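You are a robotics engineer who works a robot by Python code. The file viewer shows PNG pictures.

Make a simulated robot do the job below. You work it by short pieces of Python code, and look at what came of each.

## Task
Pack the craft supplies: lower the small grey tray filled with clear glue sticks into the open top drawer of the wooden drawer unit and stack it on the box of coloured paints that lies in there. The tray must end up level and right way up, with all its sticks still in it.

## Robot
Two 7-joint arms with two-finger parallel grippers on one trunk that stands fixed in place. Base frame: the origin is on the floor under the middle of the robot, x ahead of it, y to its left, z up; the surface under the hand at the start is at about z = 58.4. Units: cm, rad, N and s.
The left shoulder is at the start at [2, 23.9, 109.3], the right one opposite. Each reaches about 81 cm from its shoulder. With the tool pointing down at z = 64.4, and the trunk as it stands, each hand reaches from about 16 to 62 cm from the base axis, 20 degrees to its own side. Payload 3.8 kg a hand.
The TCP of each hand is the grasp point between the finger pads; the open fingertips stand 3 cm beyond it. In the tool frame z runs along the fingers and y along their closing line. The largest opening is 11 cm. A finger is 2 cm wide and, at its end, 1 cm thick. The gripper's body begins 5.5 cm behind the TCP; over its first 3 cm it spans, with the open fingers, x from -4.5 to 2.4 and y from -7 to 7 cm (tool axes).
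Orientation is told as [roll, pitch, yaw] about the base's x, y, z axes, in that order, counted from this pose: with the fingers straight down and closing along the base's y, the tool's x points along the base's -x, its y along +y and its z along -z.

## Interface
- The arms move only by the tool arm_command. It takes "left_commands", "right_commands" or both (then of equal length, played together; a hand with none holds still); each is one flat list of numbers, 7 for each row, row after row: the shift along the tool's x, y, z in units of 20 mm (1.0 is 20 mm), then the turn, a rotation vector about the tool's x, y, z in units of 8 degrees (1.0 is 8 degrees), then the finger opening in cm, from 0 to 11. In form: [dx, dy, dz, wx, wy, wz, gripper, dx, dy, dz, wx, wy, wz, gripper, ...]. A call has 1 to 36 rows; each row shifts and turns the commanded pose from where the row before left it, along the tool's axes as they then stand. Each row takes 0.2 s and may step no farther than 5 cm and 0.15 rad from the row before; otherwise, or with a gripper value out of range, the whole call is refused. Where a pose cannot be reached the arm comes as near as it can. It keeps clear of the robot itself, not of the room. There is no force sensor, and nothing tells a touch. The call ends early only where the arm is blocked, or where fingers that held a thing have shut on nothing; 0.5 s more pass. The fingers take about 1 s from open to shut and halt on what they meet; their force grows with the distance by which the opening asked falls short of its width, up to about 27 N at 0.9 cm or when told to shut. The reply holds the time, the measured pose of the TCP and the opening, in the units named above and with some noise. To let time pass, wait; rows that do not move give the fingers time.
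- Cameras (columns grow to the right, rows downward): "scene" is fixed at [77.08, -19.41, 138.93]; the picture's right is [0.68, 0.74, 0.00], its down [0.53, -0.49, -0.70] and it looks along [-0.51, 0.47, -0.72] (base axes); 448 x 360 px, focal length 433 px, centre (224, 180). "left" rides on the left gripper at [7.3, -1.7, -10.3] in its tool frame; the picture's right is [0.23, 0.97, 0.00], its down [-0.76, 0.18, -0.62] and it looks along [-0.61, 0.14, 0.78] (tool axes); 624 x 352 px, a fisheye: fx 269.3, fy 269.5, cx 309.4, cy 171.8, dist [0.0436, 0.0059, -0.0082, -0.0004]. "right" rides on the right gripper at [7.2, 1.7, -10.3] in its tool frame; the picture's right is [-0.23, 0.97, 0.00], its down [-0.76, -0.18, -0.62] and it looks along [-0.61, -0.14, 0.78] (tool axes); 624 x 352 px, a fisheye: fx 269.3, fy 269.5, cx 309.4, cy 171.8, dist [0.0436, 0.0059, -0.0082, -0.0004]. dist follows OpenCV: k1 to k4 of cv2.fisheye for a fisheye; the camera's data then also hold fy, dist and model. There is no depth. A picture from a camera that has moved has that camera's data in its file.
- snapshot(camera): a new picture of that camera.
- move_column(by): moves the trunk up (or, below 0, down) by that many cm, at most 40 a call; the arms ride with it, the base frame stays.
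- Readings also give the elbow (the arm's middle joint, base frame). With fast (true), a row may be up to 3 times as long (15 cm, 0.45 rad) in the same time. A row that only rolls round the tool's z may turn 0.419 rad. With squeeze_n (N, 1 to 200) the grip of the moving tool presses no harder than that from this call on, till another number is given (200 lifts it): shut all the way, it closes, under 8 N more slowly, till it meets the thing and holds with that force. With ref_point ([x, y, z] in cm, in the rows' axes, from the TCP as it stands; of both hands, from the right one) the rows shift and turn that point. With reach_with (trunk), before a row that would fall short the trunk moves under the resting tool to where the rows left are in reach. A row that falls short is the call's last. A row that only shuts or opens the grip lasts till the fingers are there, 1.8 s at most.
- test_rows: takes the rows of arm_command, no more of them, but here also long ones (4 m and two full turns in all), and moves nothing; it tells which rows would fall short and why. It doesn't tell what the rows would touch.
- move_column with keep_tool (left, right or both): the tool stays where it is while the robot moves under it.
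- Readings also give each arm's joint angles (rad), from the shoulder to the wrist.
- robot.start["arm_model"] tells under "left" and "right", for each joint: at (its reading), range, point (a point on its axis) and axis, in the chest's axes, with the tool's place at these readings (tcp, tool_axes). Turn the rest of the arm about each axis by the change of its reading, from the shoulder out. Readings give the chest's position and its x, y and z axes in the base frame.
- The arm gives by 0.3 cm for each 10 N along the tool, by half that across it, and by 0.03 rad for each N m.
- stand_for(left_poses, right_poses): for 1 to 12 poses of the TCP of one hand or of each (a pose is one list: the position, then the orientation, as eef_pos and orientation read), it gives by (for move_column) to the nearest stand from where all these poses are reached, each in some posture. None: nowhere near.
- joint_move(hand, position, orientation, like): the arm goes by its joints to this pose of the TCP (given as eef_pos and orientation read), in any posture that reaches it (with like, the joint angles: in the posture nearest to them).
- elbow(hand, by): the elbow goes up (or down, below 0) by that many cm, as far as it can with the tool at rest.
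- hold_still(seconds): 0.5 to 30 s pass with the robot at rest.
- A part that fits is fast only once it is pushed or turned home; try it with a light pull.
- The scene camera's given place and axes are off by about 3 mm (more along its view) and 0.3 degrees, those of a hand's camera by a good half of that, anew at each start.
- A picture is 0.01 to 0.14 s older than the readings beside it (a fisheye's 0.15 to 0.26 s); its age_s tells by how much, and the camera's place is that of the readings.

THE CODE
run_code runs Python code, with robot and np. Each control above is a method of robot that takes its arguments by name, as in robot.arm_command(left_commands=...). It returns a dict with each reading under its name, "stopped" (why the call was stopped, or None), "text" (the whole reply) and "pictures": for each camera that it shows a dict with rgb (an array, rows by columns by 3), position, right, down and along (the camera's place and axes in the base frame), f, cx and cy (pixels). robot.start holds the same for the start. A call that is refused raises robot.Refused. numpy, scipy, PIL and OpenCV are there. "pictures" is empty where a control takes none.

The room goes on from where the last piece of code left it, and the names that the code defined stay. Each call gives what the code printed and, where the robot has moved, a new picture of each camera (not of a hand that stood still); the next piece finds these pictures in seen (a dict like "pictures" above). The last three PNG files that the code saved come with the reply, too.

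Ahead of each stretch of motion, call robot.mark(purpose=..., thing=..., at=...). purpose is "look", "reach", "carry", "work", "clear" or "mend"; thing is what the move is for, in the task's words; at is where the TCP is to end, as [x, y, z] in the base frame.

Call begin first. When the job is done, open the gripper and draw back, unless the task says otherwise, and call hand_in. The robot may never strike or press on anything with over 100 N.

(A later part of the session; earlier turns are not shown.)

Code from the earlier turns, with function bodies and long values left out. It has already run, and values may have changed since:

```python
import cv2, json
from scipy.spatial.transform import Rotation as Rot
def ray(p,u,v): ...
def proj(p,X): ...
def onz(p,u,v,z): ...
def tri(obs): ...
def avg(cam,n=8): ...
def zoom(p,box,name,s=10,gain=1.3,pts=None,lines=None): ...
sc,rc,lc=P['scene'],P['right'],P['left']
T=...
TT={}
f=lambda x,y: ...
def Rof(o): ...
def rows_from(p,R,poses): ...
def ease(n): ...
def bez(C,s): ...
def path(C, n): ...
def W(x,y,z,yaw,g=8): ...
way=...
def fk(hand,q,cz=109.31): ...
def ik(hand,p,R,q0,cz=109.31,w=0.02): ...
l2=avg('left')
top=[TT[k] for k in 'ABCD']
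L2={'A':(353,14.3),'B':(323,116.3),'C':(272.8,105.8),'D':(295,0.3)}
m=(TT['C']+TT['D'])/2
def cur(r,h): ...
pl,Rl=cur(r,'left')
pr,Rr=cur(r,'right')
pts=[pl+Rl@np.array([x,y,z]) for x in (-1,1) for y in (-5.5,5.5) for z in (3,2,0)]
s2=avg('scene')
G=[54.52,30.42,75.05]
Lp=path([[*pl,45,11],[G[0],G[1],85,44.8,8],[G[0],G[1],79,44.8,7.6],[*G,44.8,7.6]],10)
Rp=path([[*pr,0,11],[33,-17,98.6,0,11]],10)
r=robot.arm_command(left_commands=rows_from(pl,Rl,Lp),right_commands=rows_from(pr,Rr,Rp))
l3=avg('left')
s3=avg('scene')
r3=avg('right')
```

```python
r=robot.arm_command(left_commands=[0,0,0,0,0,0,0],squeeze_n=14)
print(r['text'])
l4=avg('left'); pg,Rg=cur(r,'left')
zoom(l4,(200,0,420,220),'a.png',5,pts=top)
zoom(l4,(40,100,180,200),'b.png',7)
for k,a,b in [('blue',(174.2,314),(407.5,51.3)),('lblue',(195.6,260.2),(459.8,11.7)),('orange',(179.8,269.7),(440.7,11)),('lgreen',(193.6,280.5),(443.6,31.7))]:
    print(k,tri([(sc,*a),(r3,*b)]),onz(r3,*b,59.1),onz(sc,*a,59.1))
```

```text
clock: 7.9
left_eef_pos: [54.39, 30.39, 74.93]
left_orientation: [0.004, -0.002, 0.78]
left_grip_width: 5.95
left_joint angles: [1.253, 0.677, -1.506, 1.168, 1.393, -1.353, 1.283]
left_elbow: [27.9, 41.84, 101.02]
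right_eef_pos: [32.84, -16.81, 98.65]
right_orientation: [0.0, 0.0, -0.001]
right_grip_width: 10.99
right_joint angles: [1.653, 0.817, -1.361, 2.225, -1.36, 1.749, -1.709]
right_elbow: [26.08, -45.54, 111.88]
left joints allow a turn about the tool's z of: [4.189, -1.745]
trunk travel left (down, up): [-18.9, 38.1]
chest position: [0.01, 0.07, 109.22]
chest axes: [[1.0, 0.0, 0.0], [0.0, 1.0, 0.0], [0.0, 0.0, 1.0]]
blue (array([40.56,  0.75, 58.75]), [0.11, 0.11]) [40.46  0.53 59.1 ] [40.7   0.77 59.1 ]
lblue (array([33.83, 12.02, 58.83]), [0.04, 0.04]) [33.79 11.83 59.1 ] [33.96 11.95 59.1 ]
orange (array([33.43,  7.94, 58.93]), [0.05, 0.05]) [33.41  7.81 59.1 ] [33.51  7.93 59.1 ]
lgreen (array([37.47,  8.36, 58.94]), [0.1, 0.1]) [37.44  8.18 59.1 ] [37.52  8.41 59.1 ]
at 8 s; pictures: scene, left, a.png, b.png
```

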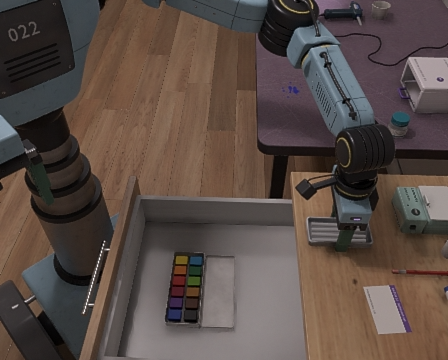

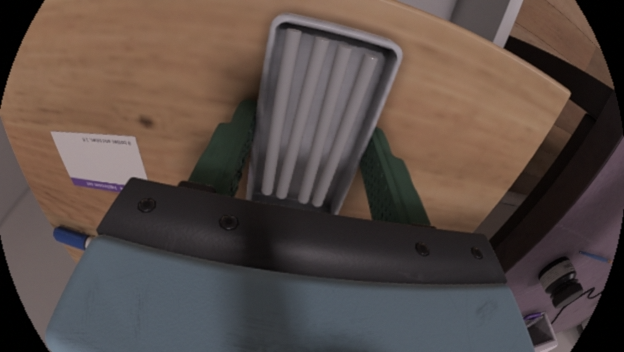

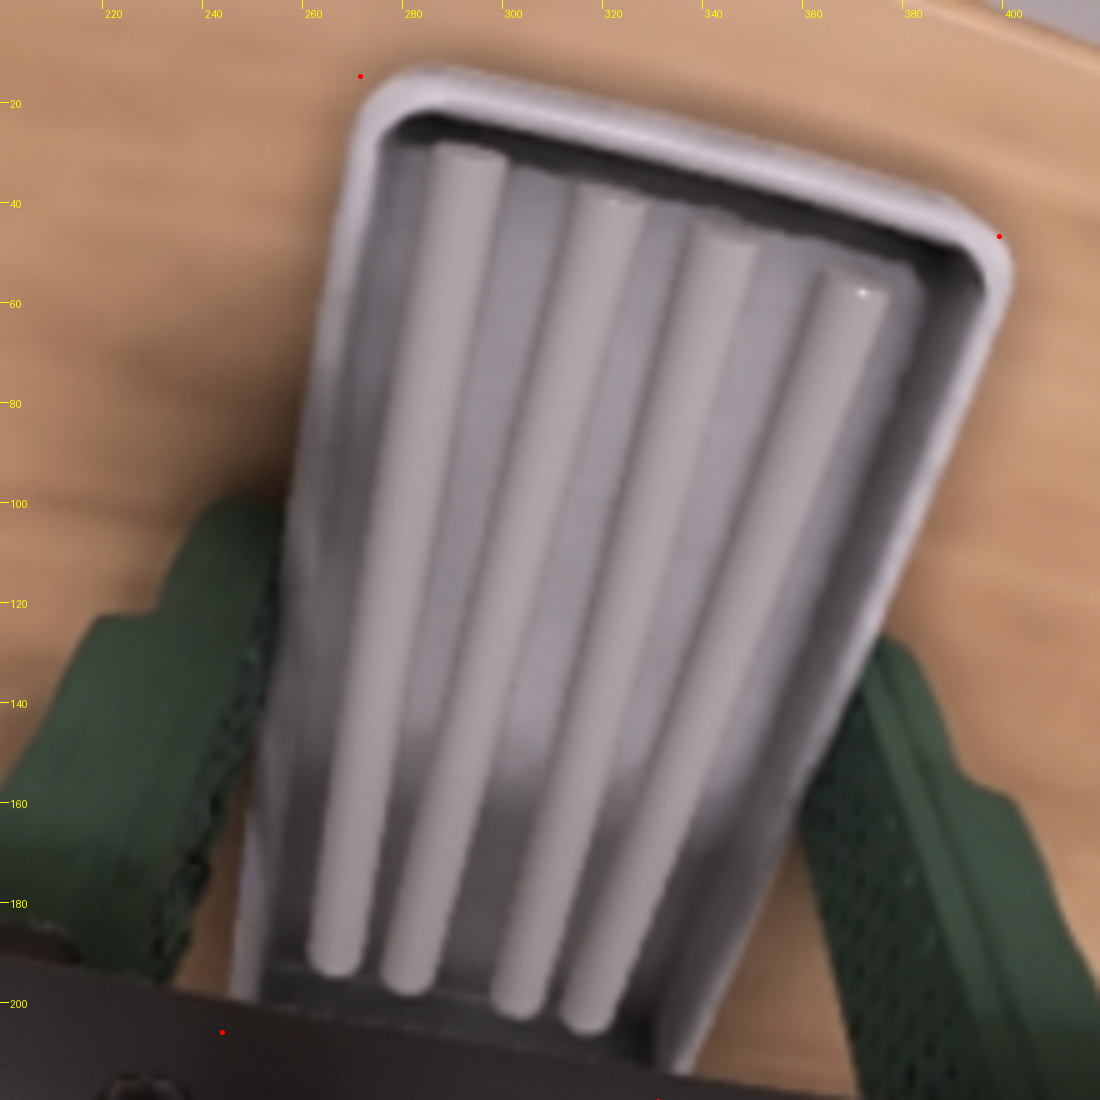

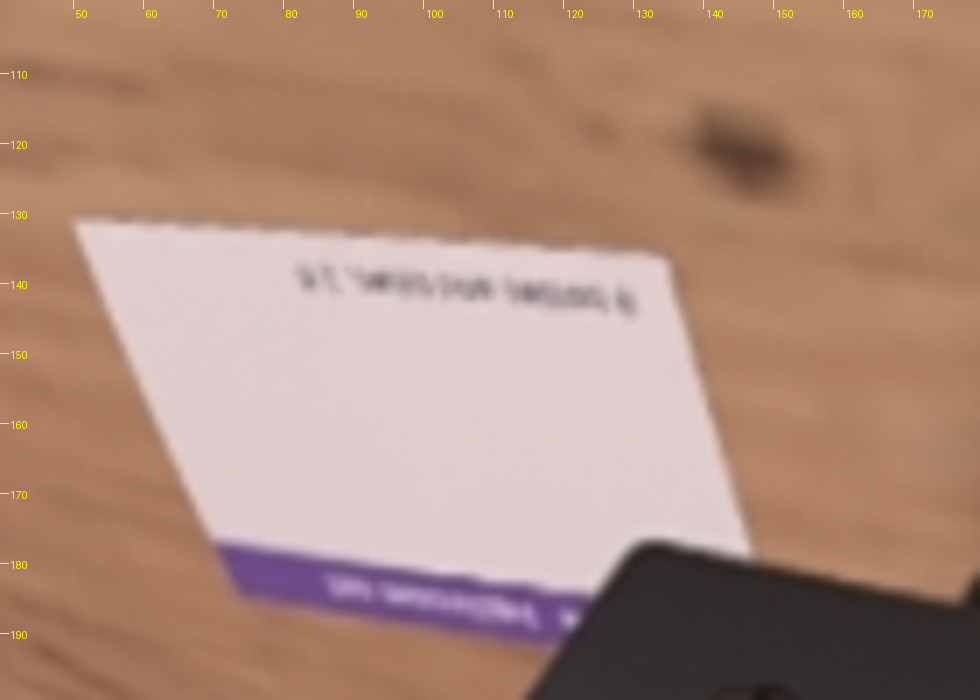

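```python
for a,b in [((218.4,54.8),(145.6,121.3)),((209.5,63.8),(135,135.8)),((144.6,62.2),(49.7,130.6)),((150.6,103.5),(73.8,184.6))]:
    print(tri([(l2,*a),(l4,*b)]))
H=[37.15,6.2,65.0]
C=[[*pg,44.7,0],[pg[0],pg[1],81,44.7,0],[52,28,80,40,0],[38,7,81,-40,0],[H[0],H[1],75,-45.4,0],[*H,-45.4,0]]
Lp=path(C,24)
mc=99
for p,R,g in Lp[3:]:
    for x in(-6,6):
        for y in (-4,4):
            c=p+R@[x,y,3.25]; dh=(74.3-c[0]-c[1])/1.414; dv=c[2]-71.7
            mc=min(mc,np.hypot(max(dh,0),max(dv,0)))
print('min clearance',mc)
rows=rows_from(pg,Rg,Lp); A=np.array(rows).reshape(-1,7)
print(np.linalg.norm(A[:,:3],axis=1).max()*2,np.linalg.norm(A[:,3:6],axis=1).max()*np.radians(8))
if np.linalg.norm(A[:,3:6],axis=1).max()*np.radians(8)>0.145:
    yw=np.r_[[0,0],ease(20),[1,1]]
    Lp=[(p,Rof([0,0,np.radians(44.7-90.1*s)]),0) for (p,R,g),s in zip(Lp,yw)]
    rows=rows_from(pg,Rg,Lp); A=np.array(rows).reshape(-1,7)
    print(np.linalg.norm(A[:,3:6],axis=1).max()*np.radians(8))
cl=[min(np.hypot(max((74.3-c[0]-c[1])/1.414,0),max(c[2]-71.7,0)) for c in [p+R@[x,y,3.25] for x in(-6,6) for y in(-4,4)]) for p,R,g in Lp]
print(np.array(cl))
t=robot.test_rows(left_commands=rows)['text'];print(t)
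if 'every row' in t and min(cl[4:])>2:
    robot.mark(purpose='carry',thing='small grey tray of glue sticks',at=[H[0],H[1],62.3])
    r=robot.arm_command(left_commands=rows); print(r['text'])
    l5=avg('left');s5=avg('scene');r5=avg('right')
    zoom(l5,(170,0,450,230),'a.png',5)
    zoom(s5,(145,235,255,345),'b.png',9)
    zoom(r5,(370,0,500,130),'c.png',8)
```

```text
(array([62.96, 24.47, 71.46]), [0.07, 0.07])
(array([64.48, 24.65, 71.55]), [0.07, 0.07])
(array([71.11, 19.18, 71.59]), [0.08, 0.08])
(array([74.7 , 23.51, 71.55]), [0.07, 0.07])
min clearance 1.8744306866021248
3.3113035126851003 0.17541816921621087
0.11754748878950522
[ 0.13  0.55  1.16  1.87  2.61  3.29  3.87  4.3   4.57  4.64  4.49  4.2   5.52  7.96 10.52 12.83 14.69 16.05 16.96 17.52 17.82 17.84 17.85 17.85]
every row is in reach
clock: 13.0
left_eef_pos: [37.32, 6.15, 65.06]
left_orientation: [-0.004, -0.004, -0.79]
left_grip_width: 5.98
left_joint angles: [1.115, 0.375, -1.791, 1.637, 1.098, -1.236, 0.6]
left_elbow: [29.65, 32.75, 95.04]
right_eef_pos: [32.84, -16.81, 98.65]
right_orientation: [0.0, 0.0, -0.001]
right_grip_width: 10.99
right_joint angles: [1.653, 0.817, -1.361, 2.225, -1.36, 1.749, -1.709]
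right_elbow: [26.08, -45.54, 111.88]
left joints allow a turn about the tool's z of: [3.665, -3.491]
trunk travel left (down, up): [-18.9, 38.1]
chest position: [0.01, 0.07, 109.22]
chest axes: [[1.0, 0.0, 0.0], [0.0, 1.0, 0.0], [0.0, 0.0, 1.0]]
at 13 s; pictures: scene, left, a.png, b.png, c.png
```

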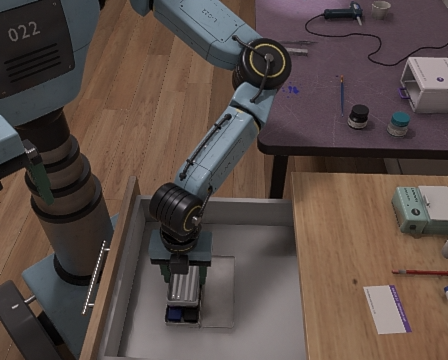

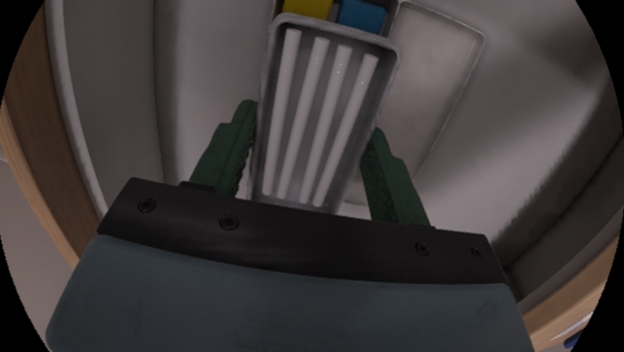

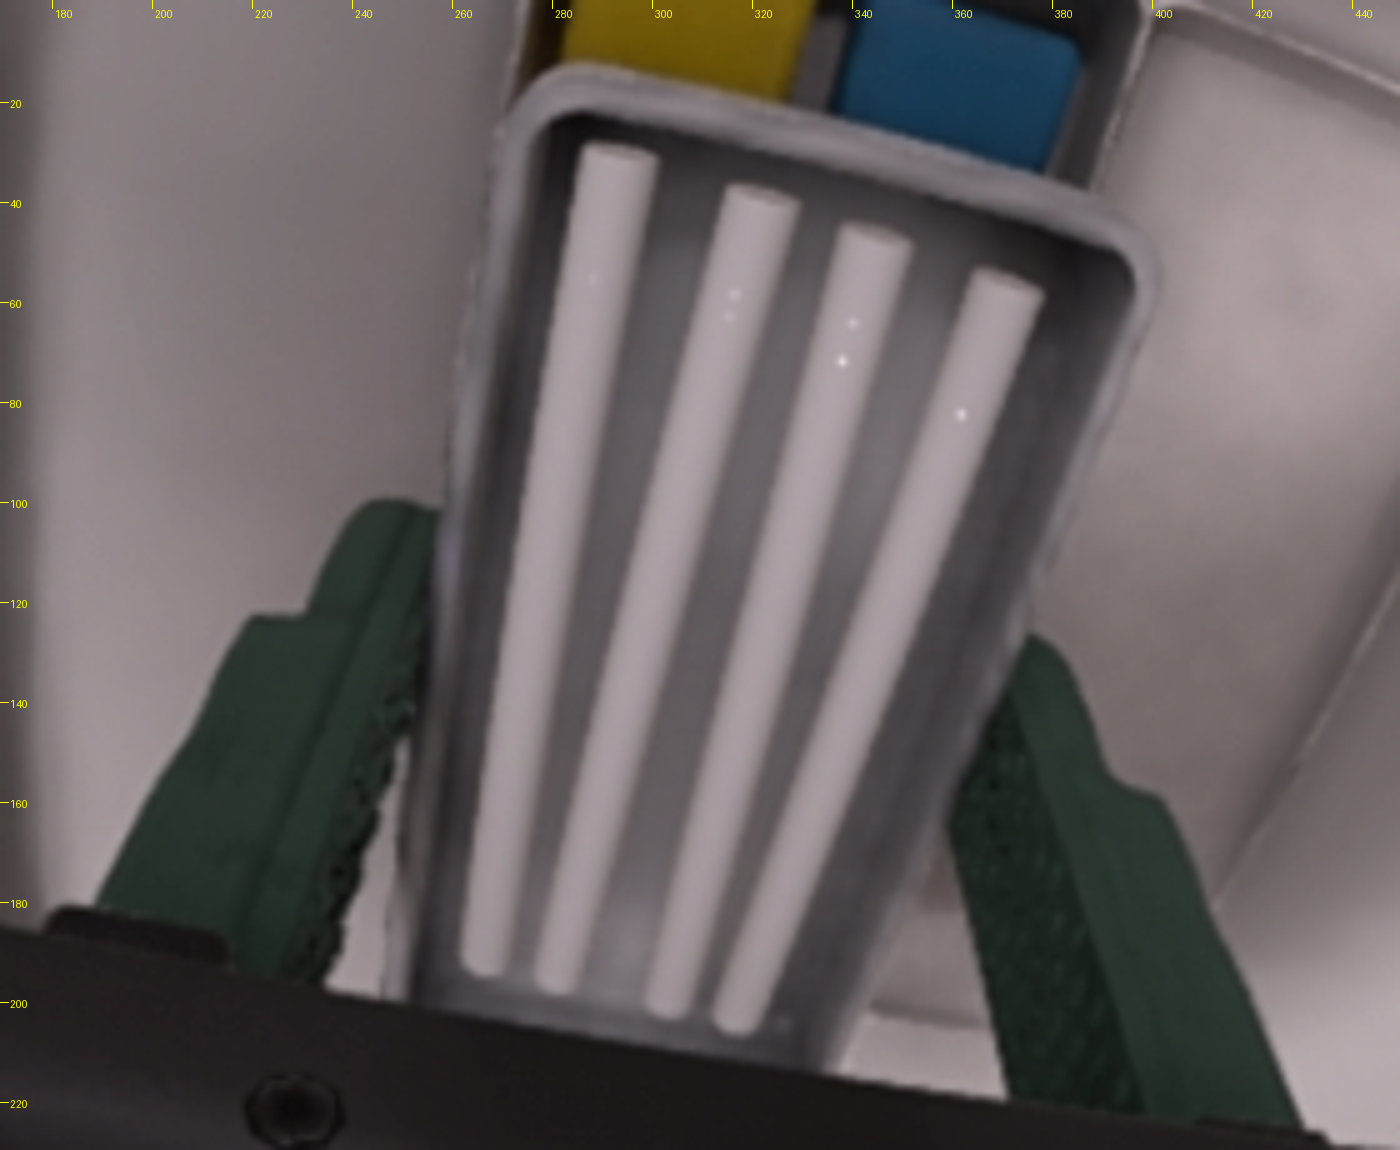

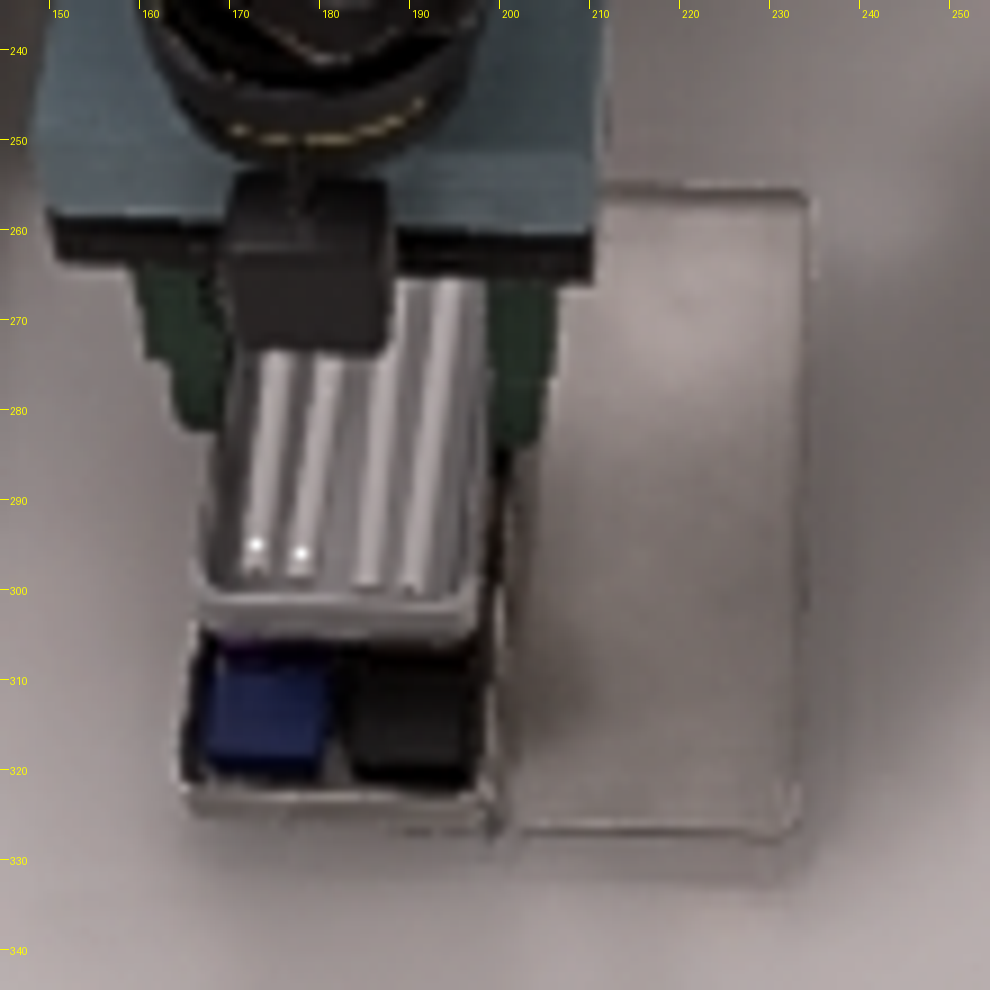

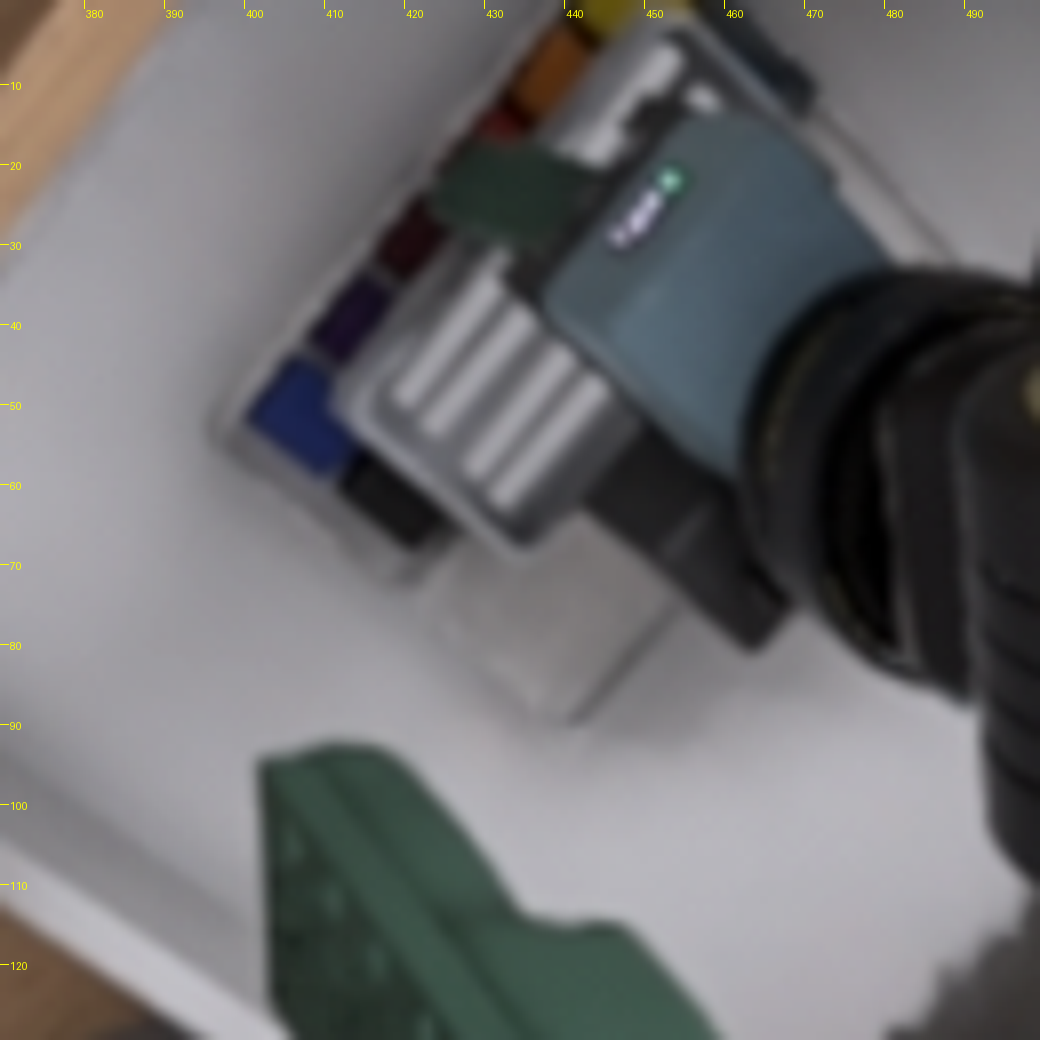

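```python
ph,Rh=cur(r,'left')
def tool(p,uv,zt,pp=None,RR=None):
    pp=ph if pp is None else pp; RR=Rh if RR is None else RR
    o,d=ray(p,*uv);o=RR.T@(o-pp);d=RR.T@d;return o+d*(zt-o[2])/d[2]
print('tray left cam',[tool(l5,uv,1.75) for uv in [(270,30),(262.5,75),(250,190),(400.5,60),(384,102),(358,165),(338,212)]])
for z in (58.7,59.0,59.3):
    zt=ph[2]-z
    print(z,'rim',[tool(l5,uv,zt) for uv in [(273.7,2),(271.5,18),(397.7,5),(388,35)]])
    print(z,'pans',[tool(l5,uv,zt) for uv in [(283,3),(331.5,2),(326,18),(343,2),(337.5,20),(385,12),(378.5,31)]])
print('tray corners',tri([(s5,166,300.7),(r5,412,50.5)]),tri([(s5,197.5,301.7),(r5,434.5,70)]))
print('expected',[ph+Rh@[-6,y,1.75] for y in(-3,3)])
print('blue',tri([(s5,174.2,314),(r5,408,51.5)]),'rimL',tri([(s5,164.5,322.3),(r5,396,54)]),'rimR',tri([(s5,198.7,323.2),(r5,420,73.5)]))
print('pan corner',tri([(sc,202,256),(l5,386.5,7.5),(r3,467,12)]))
print('lid corner',tri([(sc,234.5,255.3),(l5,487,34),(r3,490,32.5)]))
zoom(l5,(255,0,410,50),'a.png',10,gain=2.2)
zoom(l5,(380,0,510,100),'b.png',8,gain=1.6)
```

```text
tray left cam [array([ 5.19, -2.88,  1.75]), array([ 3.08, -2.86,  1.75]), array([-4.14, -2.68,  1.75]), array([5.34, 3.08, 1.75]), array([3.12, 3.07, 1.75]), array([-0.84,  3.07,  1.75]), array([-4.77,  3.1 ,  1.75])]
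58.7 rim [array([ 6.06, -3.44,  6.36]), array([ 5.11, -3.39,  6.36]), array([7.77, 3.55, 6.36]), array([5.84, 3.58, 6.36])]
58.7 pans [array([ 6.11, -2.9 ,  6.36]), array([ 6.79, -0.23,  6.36]), array([ 5.79, -0.3 ,  6.36]), array([6.96, 0.41, 6.36]), array([5.84, 0.38, 6.36]), array([7.12, 2.95, 6.36]), array([5.89, 2.93, 6.36])]
59.0 rim [array([ 6.09, -3.41,  6.06]), array([ 5.15, -3.36,  6.06]), array([7.76, 3.45, 6.06]), array([5.86, 3.48, 6.06])]
59.0 pans [array([ 6.13, -2.88,  6.06]), array([ 6.8 , -0.25,  6.06]), array([ 5.82, -0.32,  6.06]), array([6.97, 0.37, 6.06]), array([5.87, 0.34, 6.06]), array([7.12, 2.86, 6.06]), array([5.92, 2.85, 6.06])]
59.3 rim [array([ 6.11, -3.38,  5.76]), array([ 5.19, -3.33,  5.76]), array([7.75, 3.36, 5.76]), array([5.89, 3.39, 5.76])]
59.3 pans [array([ 6.15, -2.86,  5.76]), array([ 6.81, -0.28,  5.76]), array([ 5.84, -0.35,  5.76]), array([6.97, 0.33, 5.76]), array([5.9 , 0.31, 5.76]), array([7.12, 2.78, 5.76]), array([5.94, 2.77, 5.76])]
tray corners (array([39.25,  0.22, 62.97]), [0.11, 0.11]) (array([43.52,  4.49, 62.93]), [0.16, 0.16])
expected [array([39.41, -0.23, 63.35]), array([43.67,  3.99, 63.32])]
blue (array([40.57,  0.76, 58.79]), [0.09, 0.09]) rimL (array([40.7 , -1.71, 58.89]), [0.07, 0.07]) rimR (array([45.39,  2.99, 58.92]), [0.15, 0.15])
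pan corner (array([34.05, 13.5 , 59.06]), [0.18, 0.15, 0.12])
lid corner (array([38.52, 19.23, 58.57]), [0.07, 0.09, 0.1])
at 13 s; pictures: a.png, b.png
```

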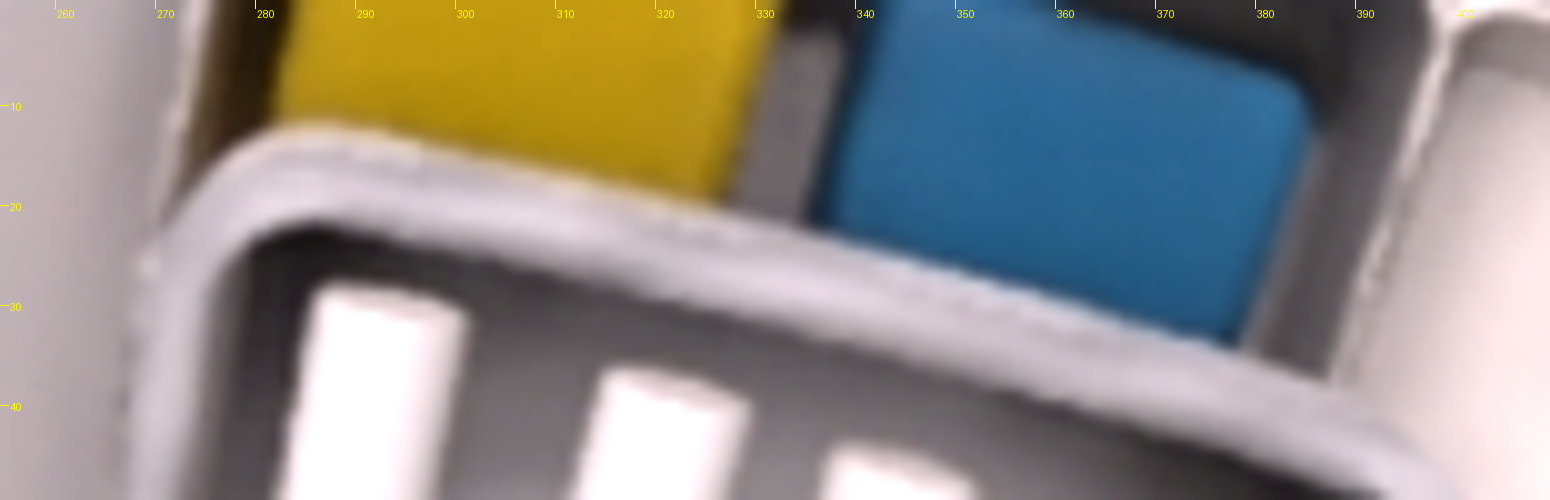

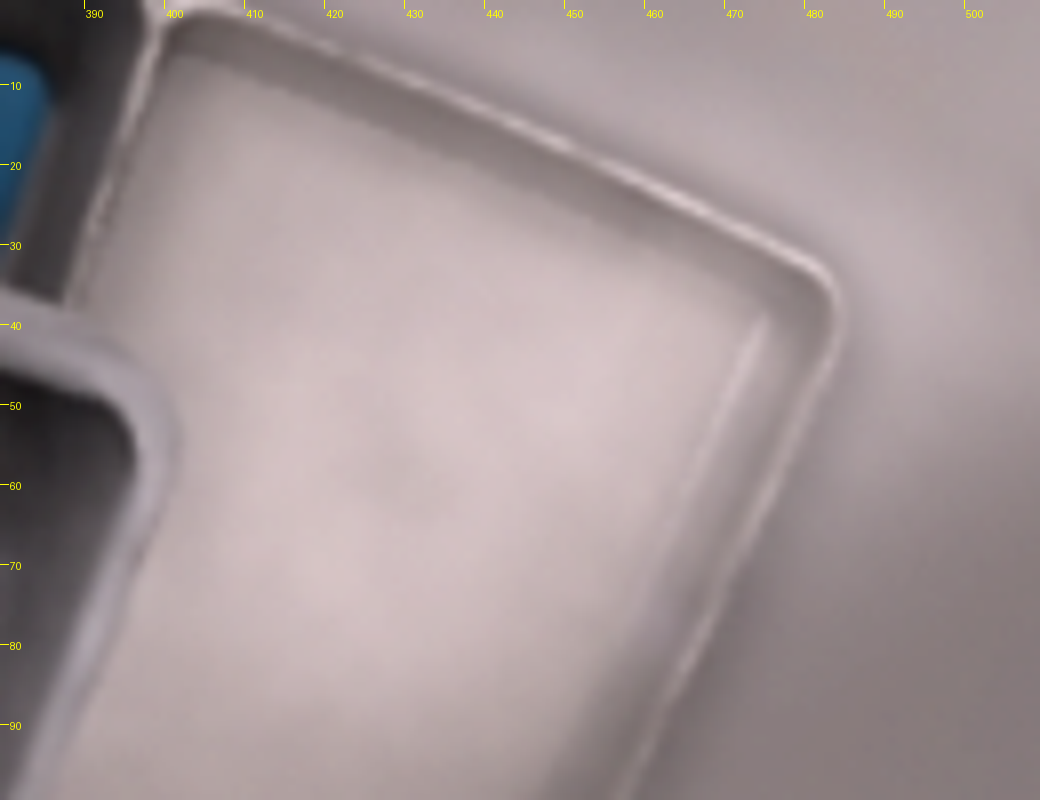

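```python
pt=ph+Rh@[0,-0.07,0]+[0,0,-2.65]
Rt=Rof([0.003,-0.002,-0.79]); rv=Rot.from_matrix(Rh.T@Rt).as_rotvec()
Lp=[(ph+(pt-ph)*s,Rh@Rot.from_rotvec(rv*s).as_matrix(),0) for s in [.15,.42,.68,.86,.96,1]]
robot.mark(purpose='carry',thing='small grey tray of glue sticks',at=pt.tolist())
r=robot.arm_command(left_commands=rows_from(ph,Rh,Lp)); print(r['text'])
l6=avg('left');s6=avg('scene');r6=avg('right')
zoom(l6,(170,0,450,230),'a.png',5)
zoom(s6,(145,235,255,345),'b.png',9)
zoom(r6,(370,0,500,130),'c.png',8)
```

```text
clock: 14.4
left_eef_pos: [37.27, 6.22, 62.83]
left_orientation: [0.001, 0.001, -0.793]
left_grip_width: 5.98
left_joint angles: [1.079, 0.354, -1.801, 1.574, 1.073, -1.204, 0.578]
left_elbow: [29.28, 32.43, 93.88]
right_eef_pos: [32.74, -16.88, 98.86]
right_orientation: [0.0, 0.0, -0.001]
right_grip_width: 10.99
right_joint angles: [1.653, 0.817, -1.361, 2.225, -1.36, 1.749, -1.709]
right_elbow: [26.08, -45.54, 111.88]
left joints allow a turn about the tool's z of: [3.665, -3.491]
trunk travel left (down, up): [-18.9, 38.1]
chest position: [-0.1, -0.05, 109.27]
chest axes: [[1.0, 0.0, 0.0007], [0.0, 1.0, -0.0001], [-0.0007, 0.0001, 1.0]]
at 14 s; pictures: scene, left, a.png, b.png, c.png
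```

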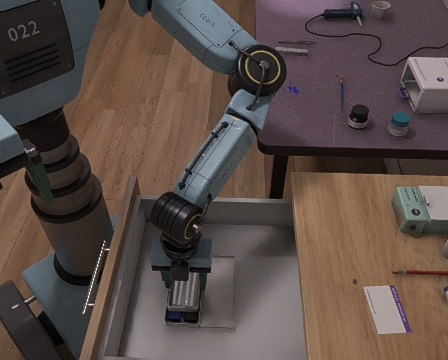

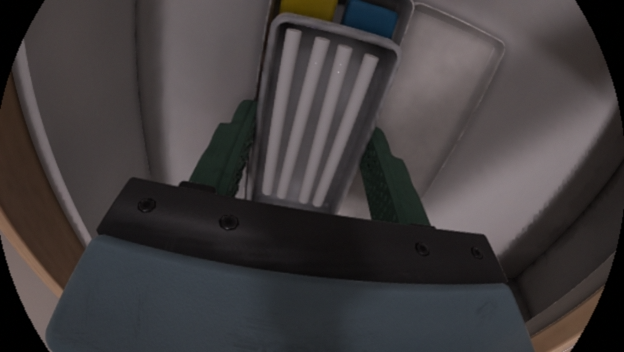

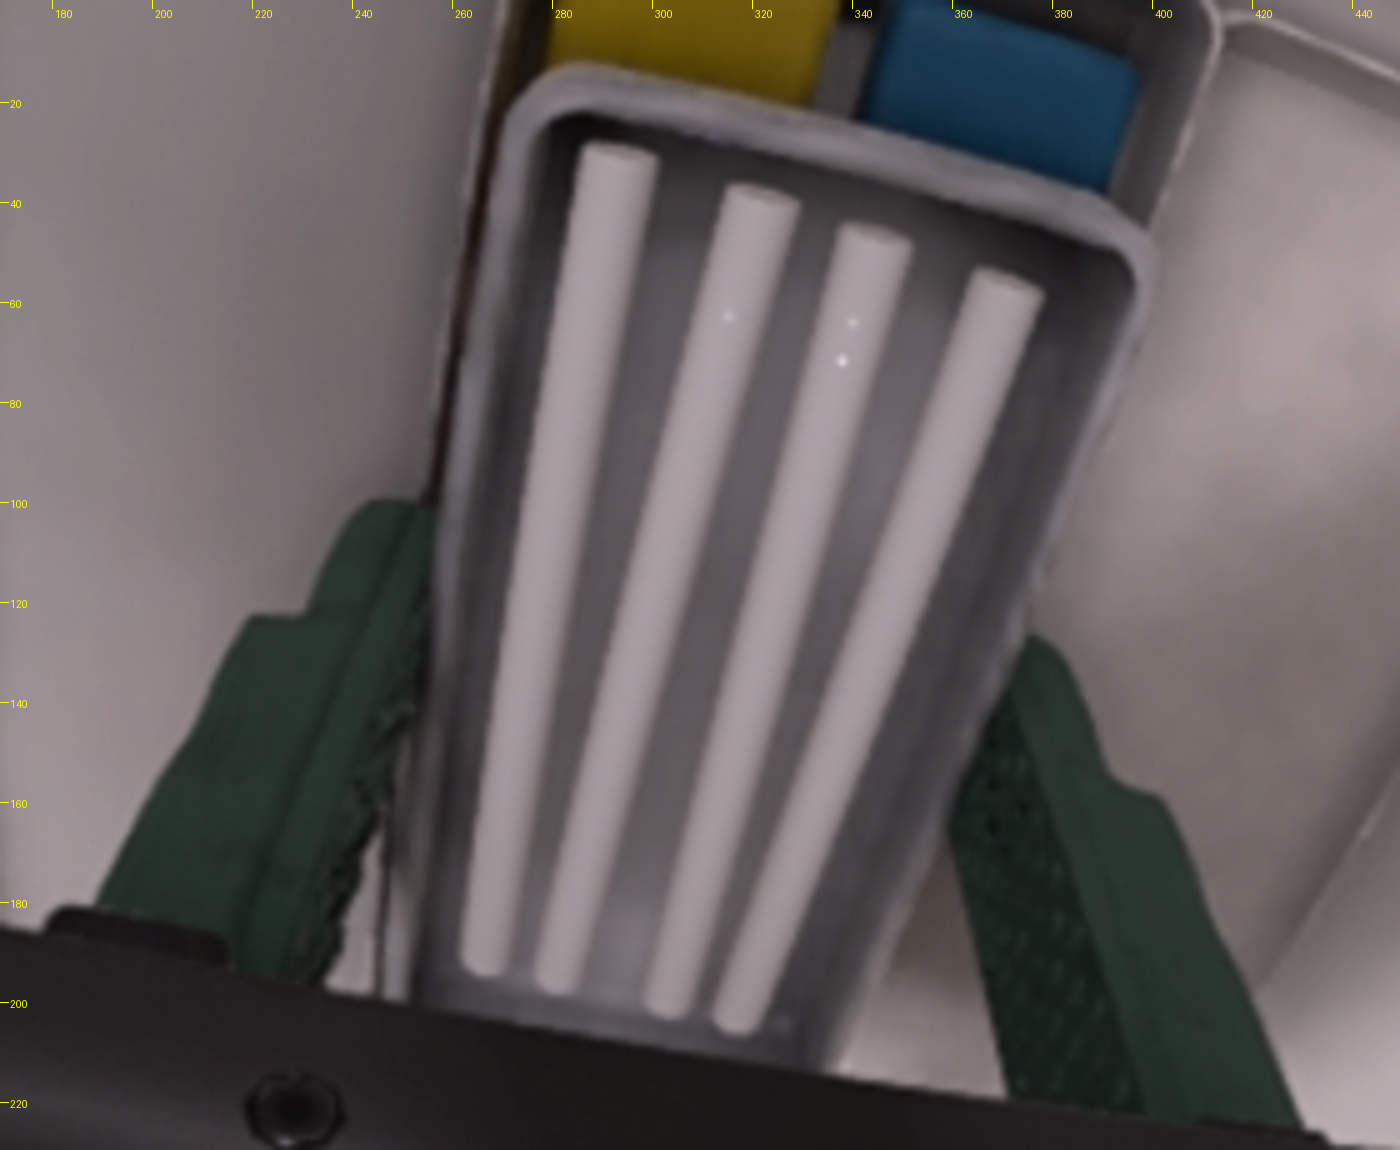

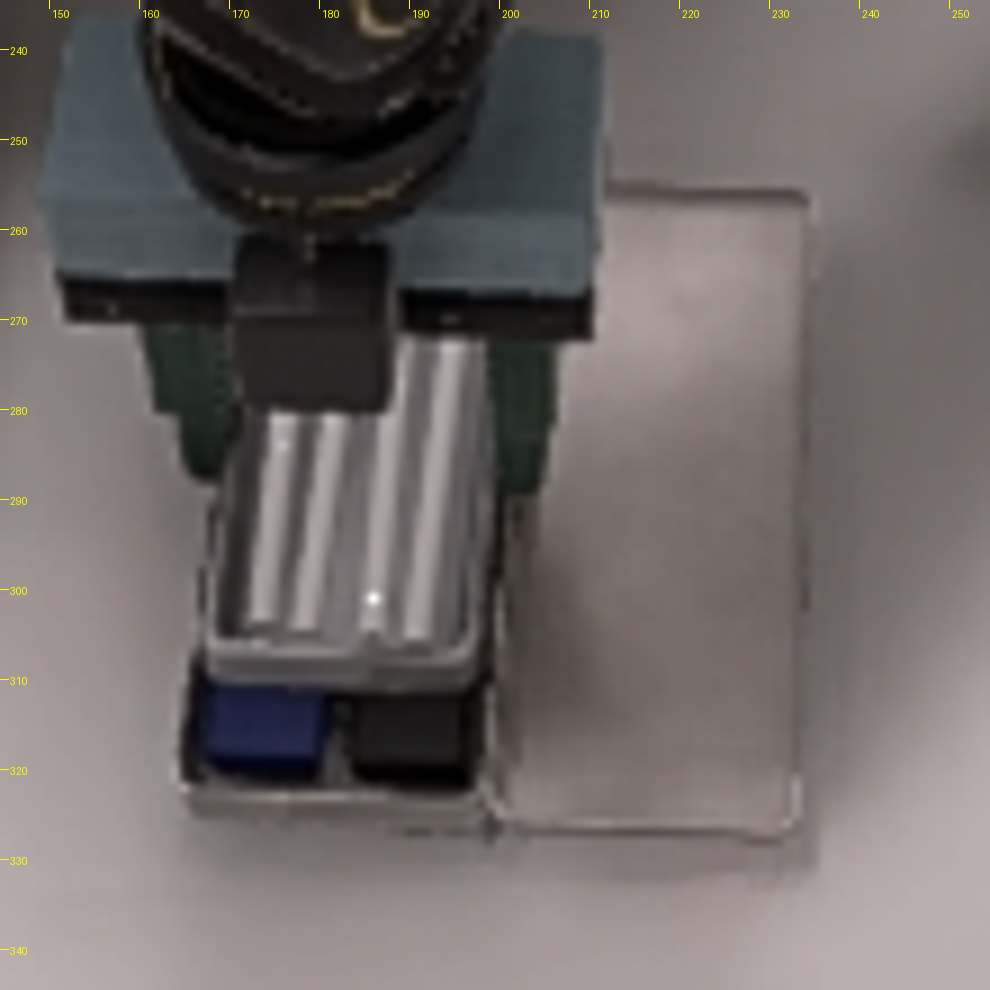

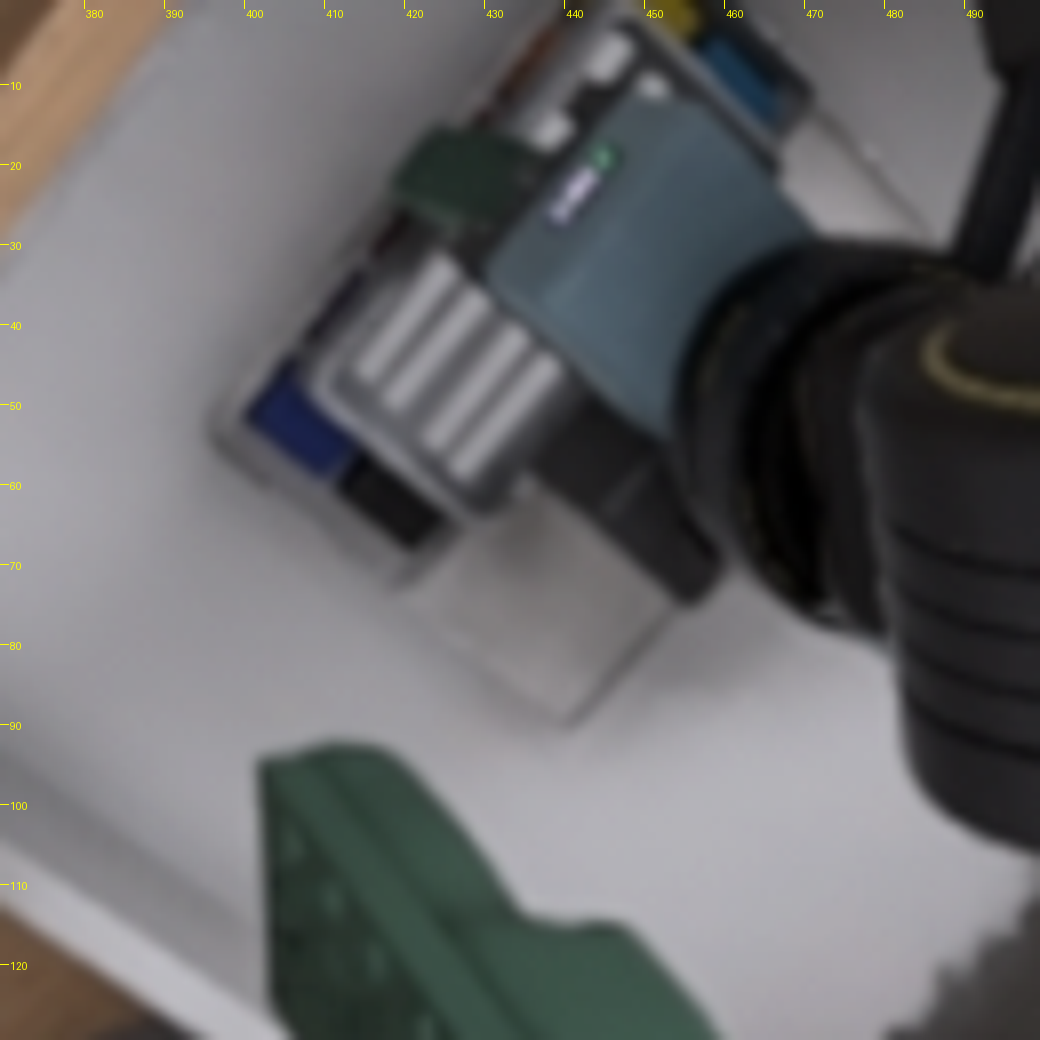

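```python
p6,R6=cur(r,'left')
for zt in (3.2,3.4,3.6,3.8):
    print(zt,'rim',[tool(l6,uv,zt,p6,R6)[:2] for uv in [(269,3),(262,42),(245,185),(413,10),(399.5,44)]],'pans',[tool(l6,uv,zt,p6,R6)[:2] for uv in [(280.5,3),(337,3),(331.5,19),(348.5,3),(397,17),(390.5,36)]])
print('tray corners',tri([(s6,167,306),(r6,407.7,47.7)]),tri([(s6,197.7,307),(r6,429.5,66.5)]))
print('blue',tri([(s6,174.2,314),(r6,408,51.5)]),'rimL',tri([(s6,164.5,322.3),(r6,396,54)]))
zoom(r6,(300,0,624,220),'a.png',4)
zoom(s6,(90,170,300,360),'b.png',5)
```

```text
3.2 rim [array([ 6.11, -3.52]), array([ 4.14, -3.52]), array([-5.47, -3.41]), array([7.62, 3.26]), array([5.75, 3.19])] pans [array([ 6.21, -2.98]), array([ 6.81, -0.4 ]), array([ 5.99, -0.46]), array([6.96, 0.12]), array([7.01, 2.59]), array([6. , 2.6])]
3.4 rim [array([ 6.1 , -3.54]), array([ 4.09, -3.54]), array([-5.65, -3.44]), array([7.63, 3.33]), array([5.73, 3.27])] pans [array([ 6.2, -3. ]), array([ 6.8 , -0.38]), array([ 5.97, -0.44]), array([6.95, 0.15]), array([7.01, 2.66]), array([5.98, 2.66])]
3.6 rim [array([ 6.08, -3.56]), array([ 4.05, -3.57]), array([-5.84, -3.46]), array([7.63, 3.41]), array([5.71, 3.34])] pans [array([ 6.18, -3.01]), array([ 6.8 , -0.36]), array([ 5.95, -0.42]), array([6.95, 0.18]), array([7.01, 2.73]), array([5.96, 2.73])]
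3.8 rim [array([ 6.06, -3.59]), array([ 4.  , -3.59]), array([-6.03, -3.48]), array([7.64, 3.48]), array([5.68, 3.41])] pans [array([ 6.17, -3.03]), array([ 6.79, -0.34]), array([ 5.93, -0.4 ]), array([6.94, 0.21]), array([7.  , 2.79]), array([5.94, 2.79])]
tray corners (array([39.33,  0.12, 61.02]), [0.17, 0.17]) (array([43.58,  4.32, 61.01]), [0.24, 0.24])
blue (array([40.67,  0.69, 58.99]), [0.11, 0.11]) rimL (array([40.79, -1.77, 59.08]), [0.09, 0.09])
at 14 s; pictures: a.png, b.png
```

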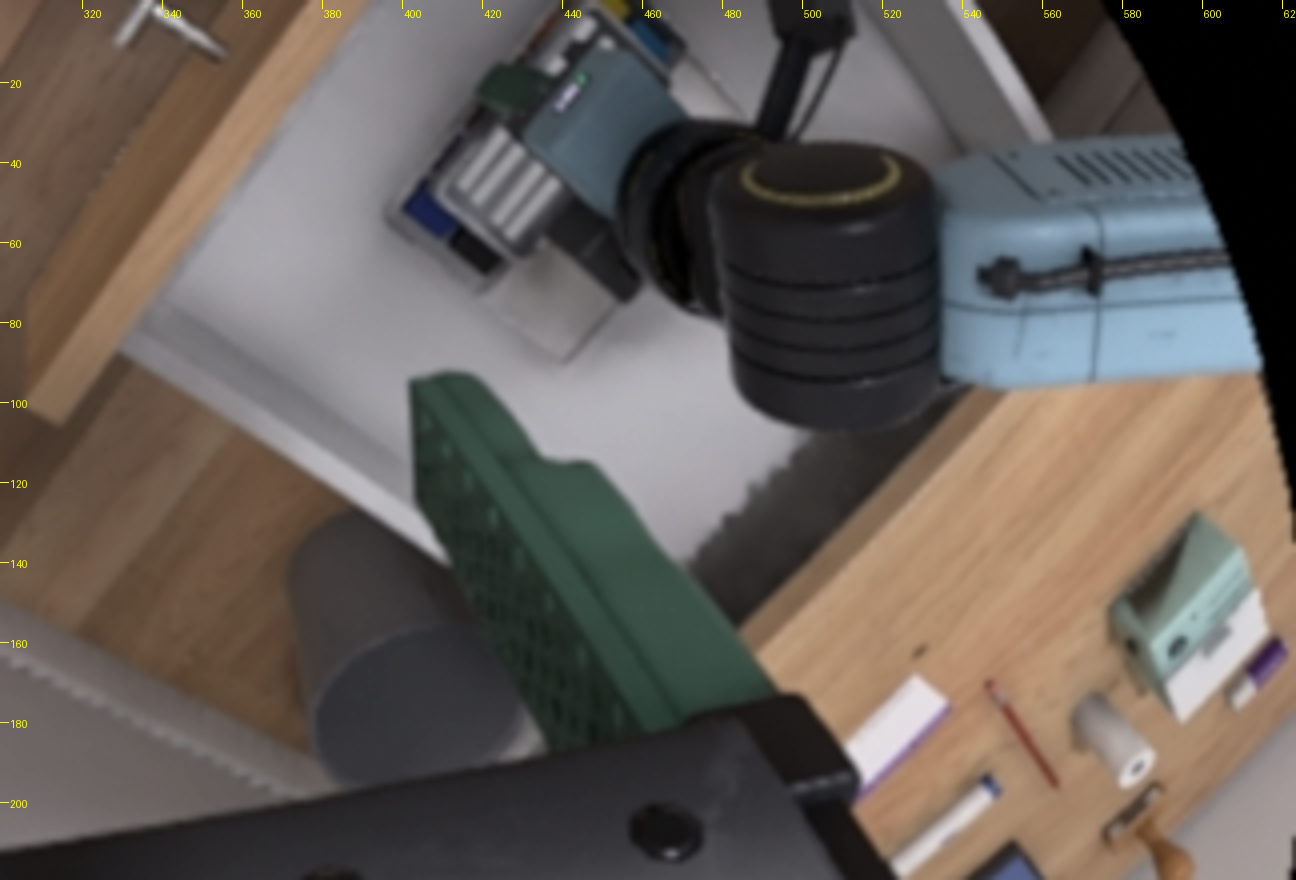

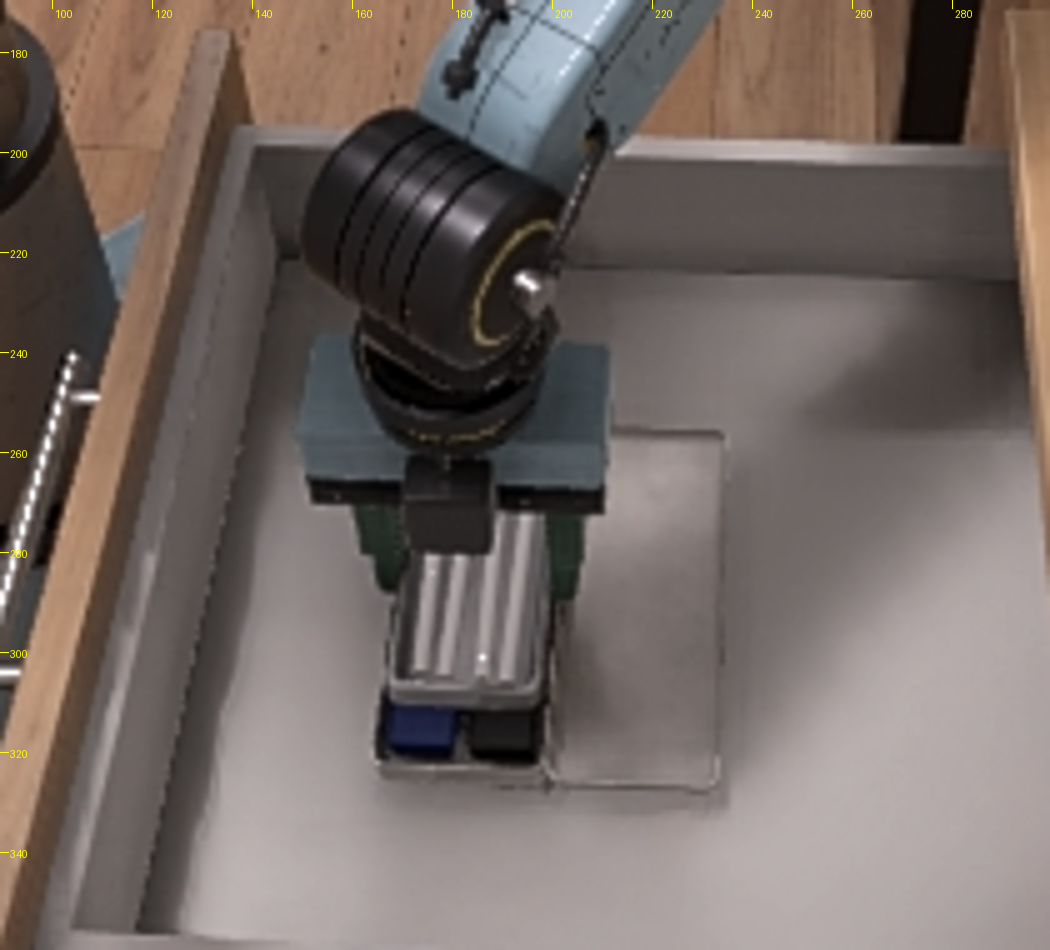

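```python
qa=[1.115,0.375,-1.791,1.637,1.098,-1.236,0.6];qb=r['left_joint angles'];q0=[1.253,0.677,-1.506,1.168,1.393,-1.353,1.283]
print(fk('left',q0)[0],fk('left',qa)[0],fk('left',qb)[0])
def shift(a,b,box,init,mode=cv2.MOTION_TRANSLATION):
    x0,y0,x1,y1=box
    A=cv2.cvtColor(a['rgb'],cv2.COLOR_RGB2GRAY).astype(np.float32)[y0:y1,x0:x1];B=cv2.cvtColor(b['rgb'],cv2.COLOR_RGB2GRAY).astype(np.float32)
    Wm=np.array([[1,0,x0+init[0]],[0,1,y0+init[1]]],np.float32)
    cc,Wm=cv2.findTransformECC(A,B,Wm,mode,(3,200,1e-6),None,1)
    return round(cc,3),Wm[:,2]-[x0,y0]
print('tray',shift(s5,s6,(170,277,197,303),(.5,5.5)),'per cm',proj(s5,ph+Rh@[-3,0,3.5+.5])-proj(s5,ph+Rh@[-3,0,3.5-.5]))
print('body',shift(s5,s6,(152,250,170,263),(.5,6)),'per cm',proj(s5,ph+Rh@[-2,-5,-5])-proj(s5,ph+Rh@[-2,-5,-6]))
print('tin in scene',shift(s5,s6,(160,313,205,330),(0,0)))
print('right cam static',shift(r5,r6,(120,5,340,130),(0,0)),shift(r5,r6,(505,165,570,200),(0,0)))
print('drawer',shift(s5,s6,(80,180,145,320),(0,0)))
rr=robot.snapshot(camera='left');print(rr['text'])
```

```text
[54.4  30.44 75.05] [37.12  6.15 65.09] [37.27  6.17 62.96]
tray (0.925, array([0.6 , 5.43])) per cm [0.33 2.58]
body (0.981, array([0.56, 6.71])) per cm [0.61 3.03]
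tin in scene (0.993, array([-0.09,  0.07]))
right cam static (0.999, array([ 0.02, -0.  ])) (0.998, array([-0.14, -0.07]))
drawer (0.999, array([-0.  , -0.01]))
taken
at 14 s; pictures: none, as the robot has not moved
```

```python
up=17.0
rows=[0,0,-0.125,0,0,0,7.6]+[0,0,-0.05,0,0,0,7.6]+[0,0,0,0,0,0,7.6]*2
s=np.r_[0,ease(10)]
for i,d in enumerate(np.diff(s)):
    rows+=[0,0,-up*d/2,0,0,0,float(min(11,7.6+0.5*i))]
robot.mark(purpose='clear',thing='small grey tray of glue sticks',at=[float(p6[0]),float(p6[1]),float(p6[2]+up)])
r=robot.arm_command(left_commands=[float(x) for x in rows]); print(r['text'])
l7=avg('left');s7=avg('scene');r7=avg('right')
zoom(l7,(230,0,430,160),'a.png',7)
zoom(s7,(145,235,255,345),'b.png',9)
zoom(r7,(370,0,500,130),'c.png',8)
```

```text
clock: 17.5
left_eef_pos: [37.09, 6.08, 79.87]
left_orientation: [0.009, -0.002, -0.791]
left_grip_width: 11.01
left_joint angles: [1.351, 0.449, -1.653, 1.913, 1.314, -1.477, 0.693]
left_elbow: [31.48, 34.68, 102.45]
right_eef_pos: [32.79, -16.9, 98.84]
right_orientation: [0.0, 0.0, -0.001]
right_grip_width: 10.99
right_joint angles: [1.651, 0.817, -1.363, 2.225, -1.361, 1.747, -1.709]
right_elbow: [26.08, -45.54, 111.88]
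left joints allow a turn about the tool's z of: [3.665, -2.443]
trunk travel left (down, up): [-18.9, 38.1]
chest position: [-0.1, 0.03, 109.37]
chest axes: [[1.0, 0.0, 0.0], [0.0, 1.0, 0.0], [0.0, 0.0, 1.0]]
at 18 s; pictures: scene, left, a.png, b.png, c.png
```

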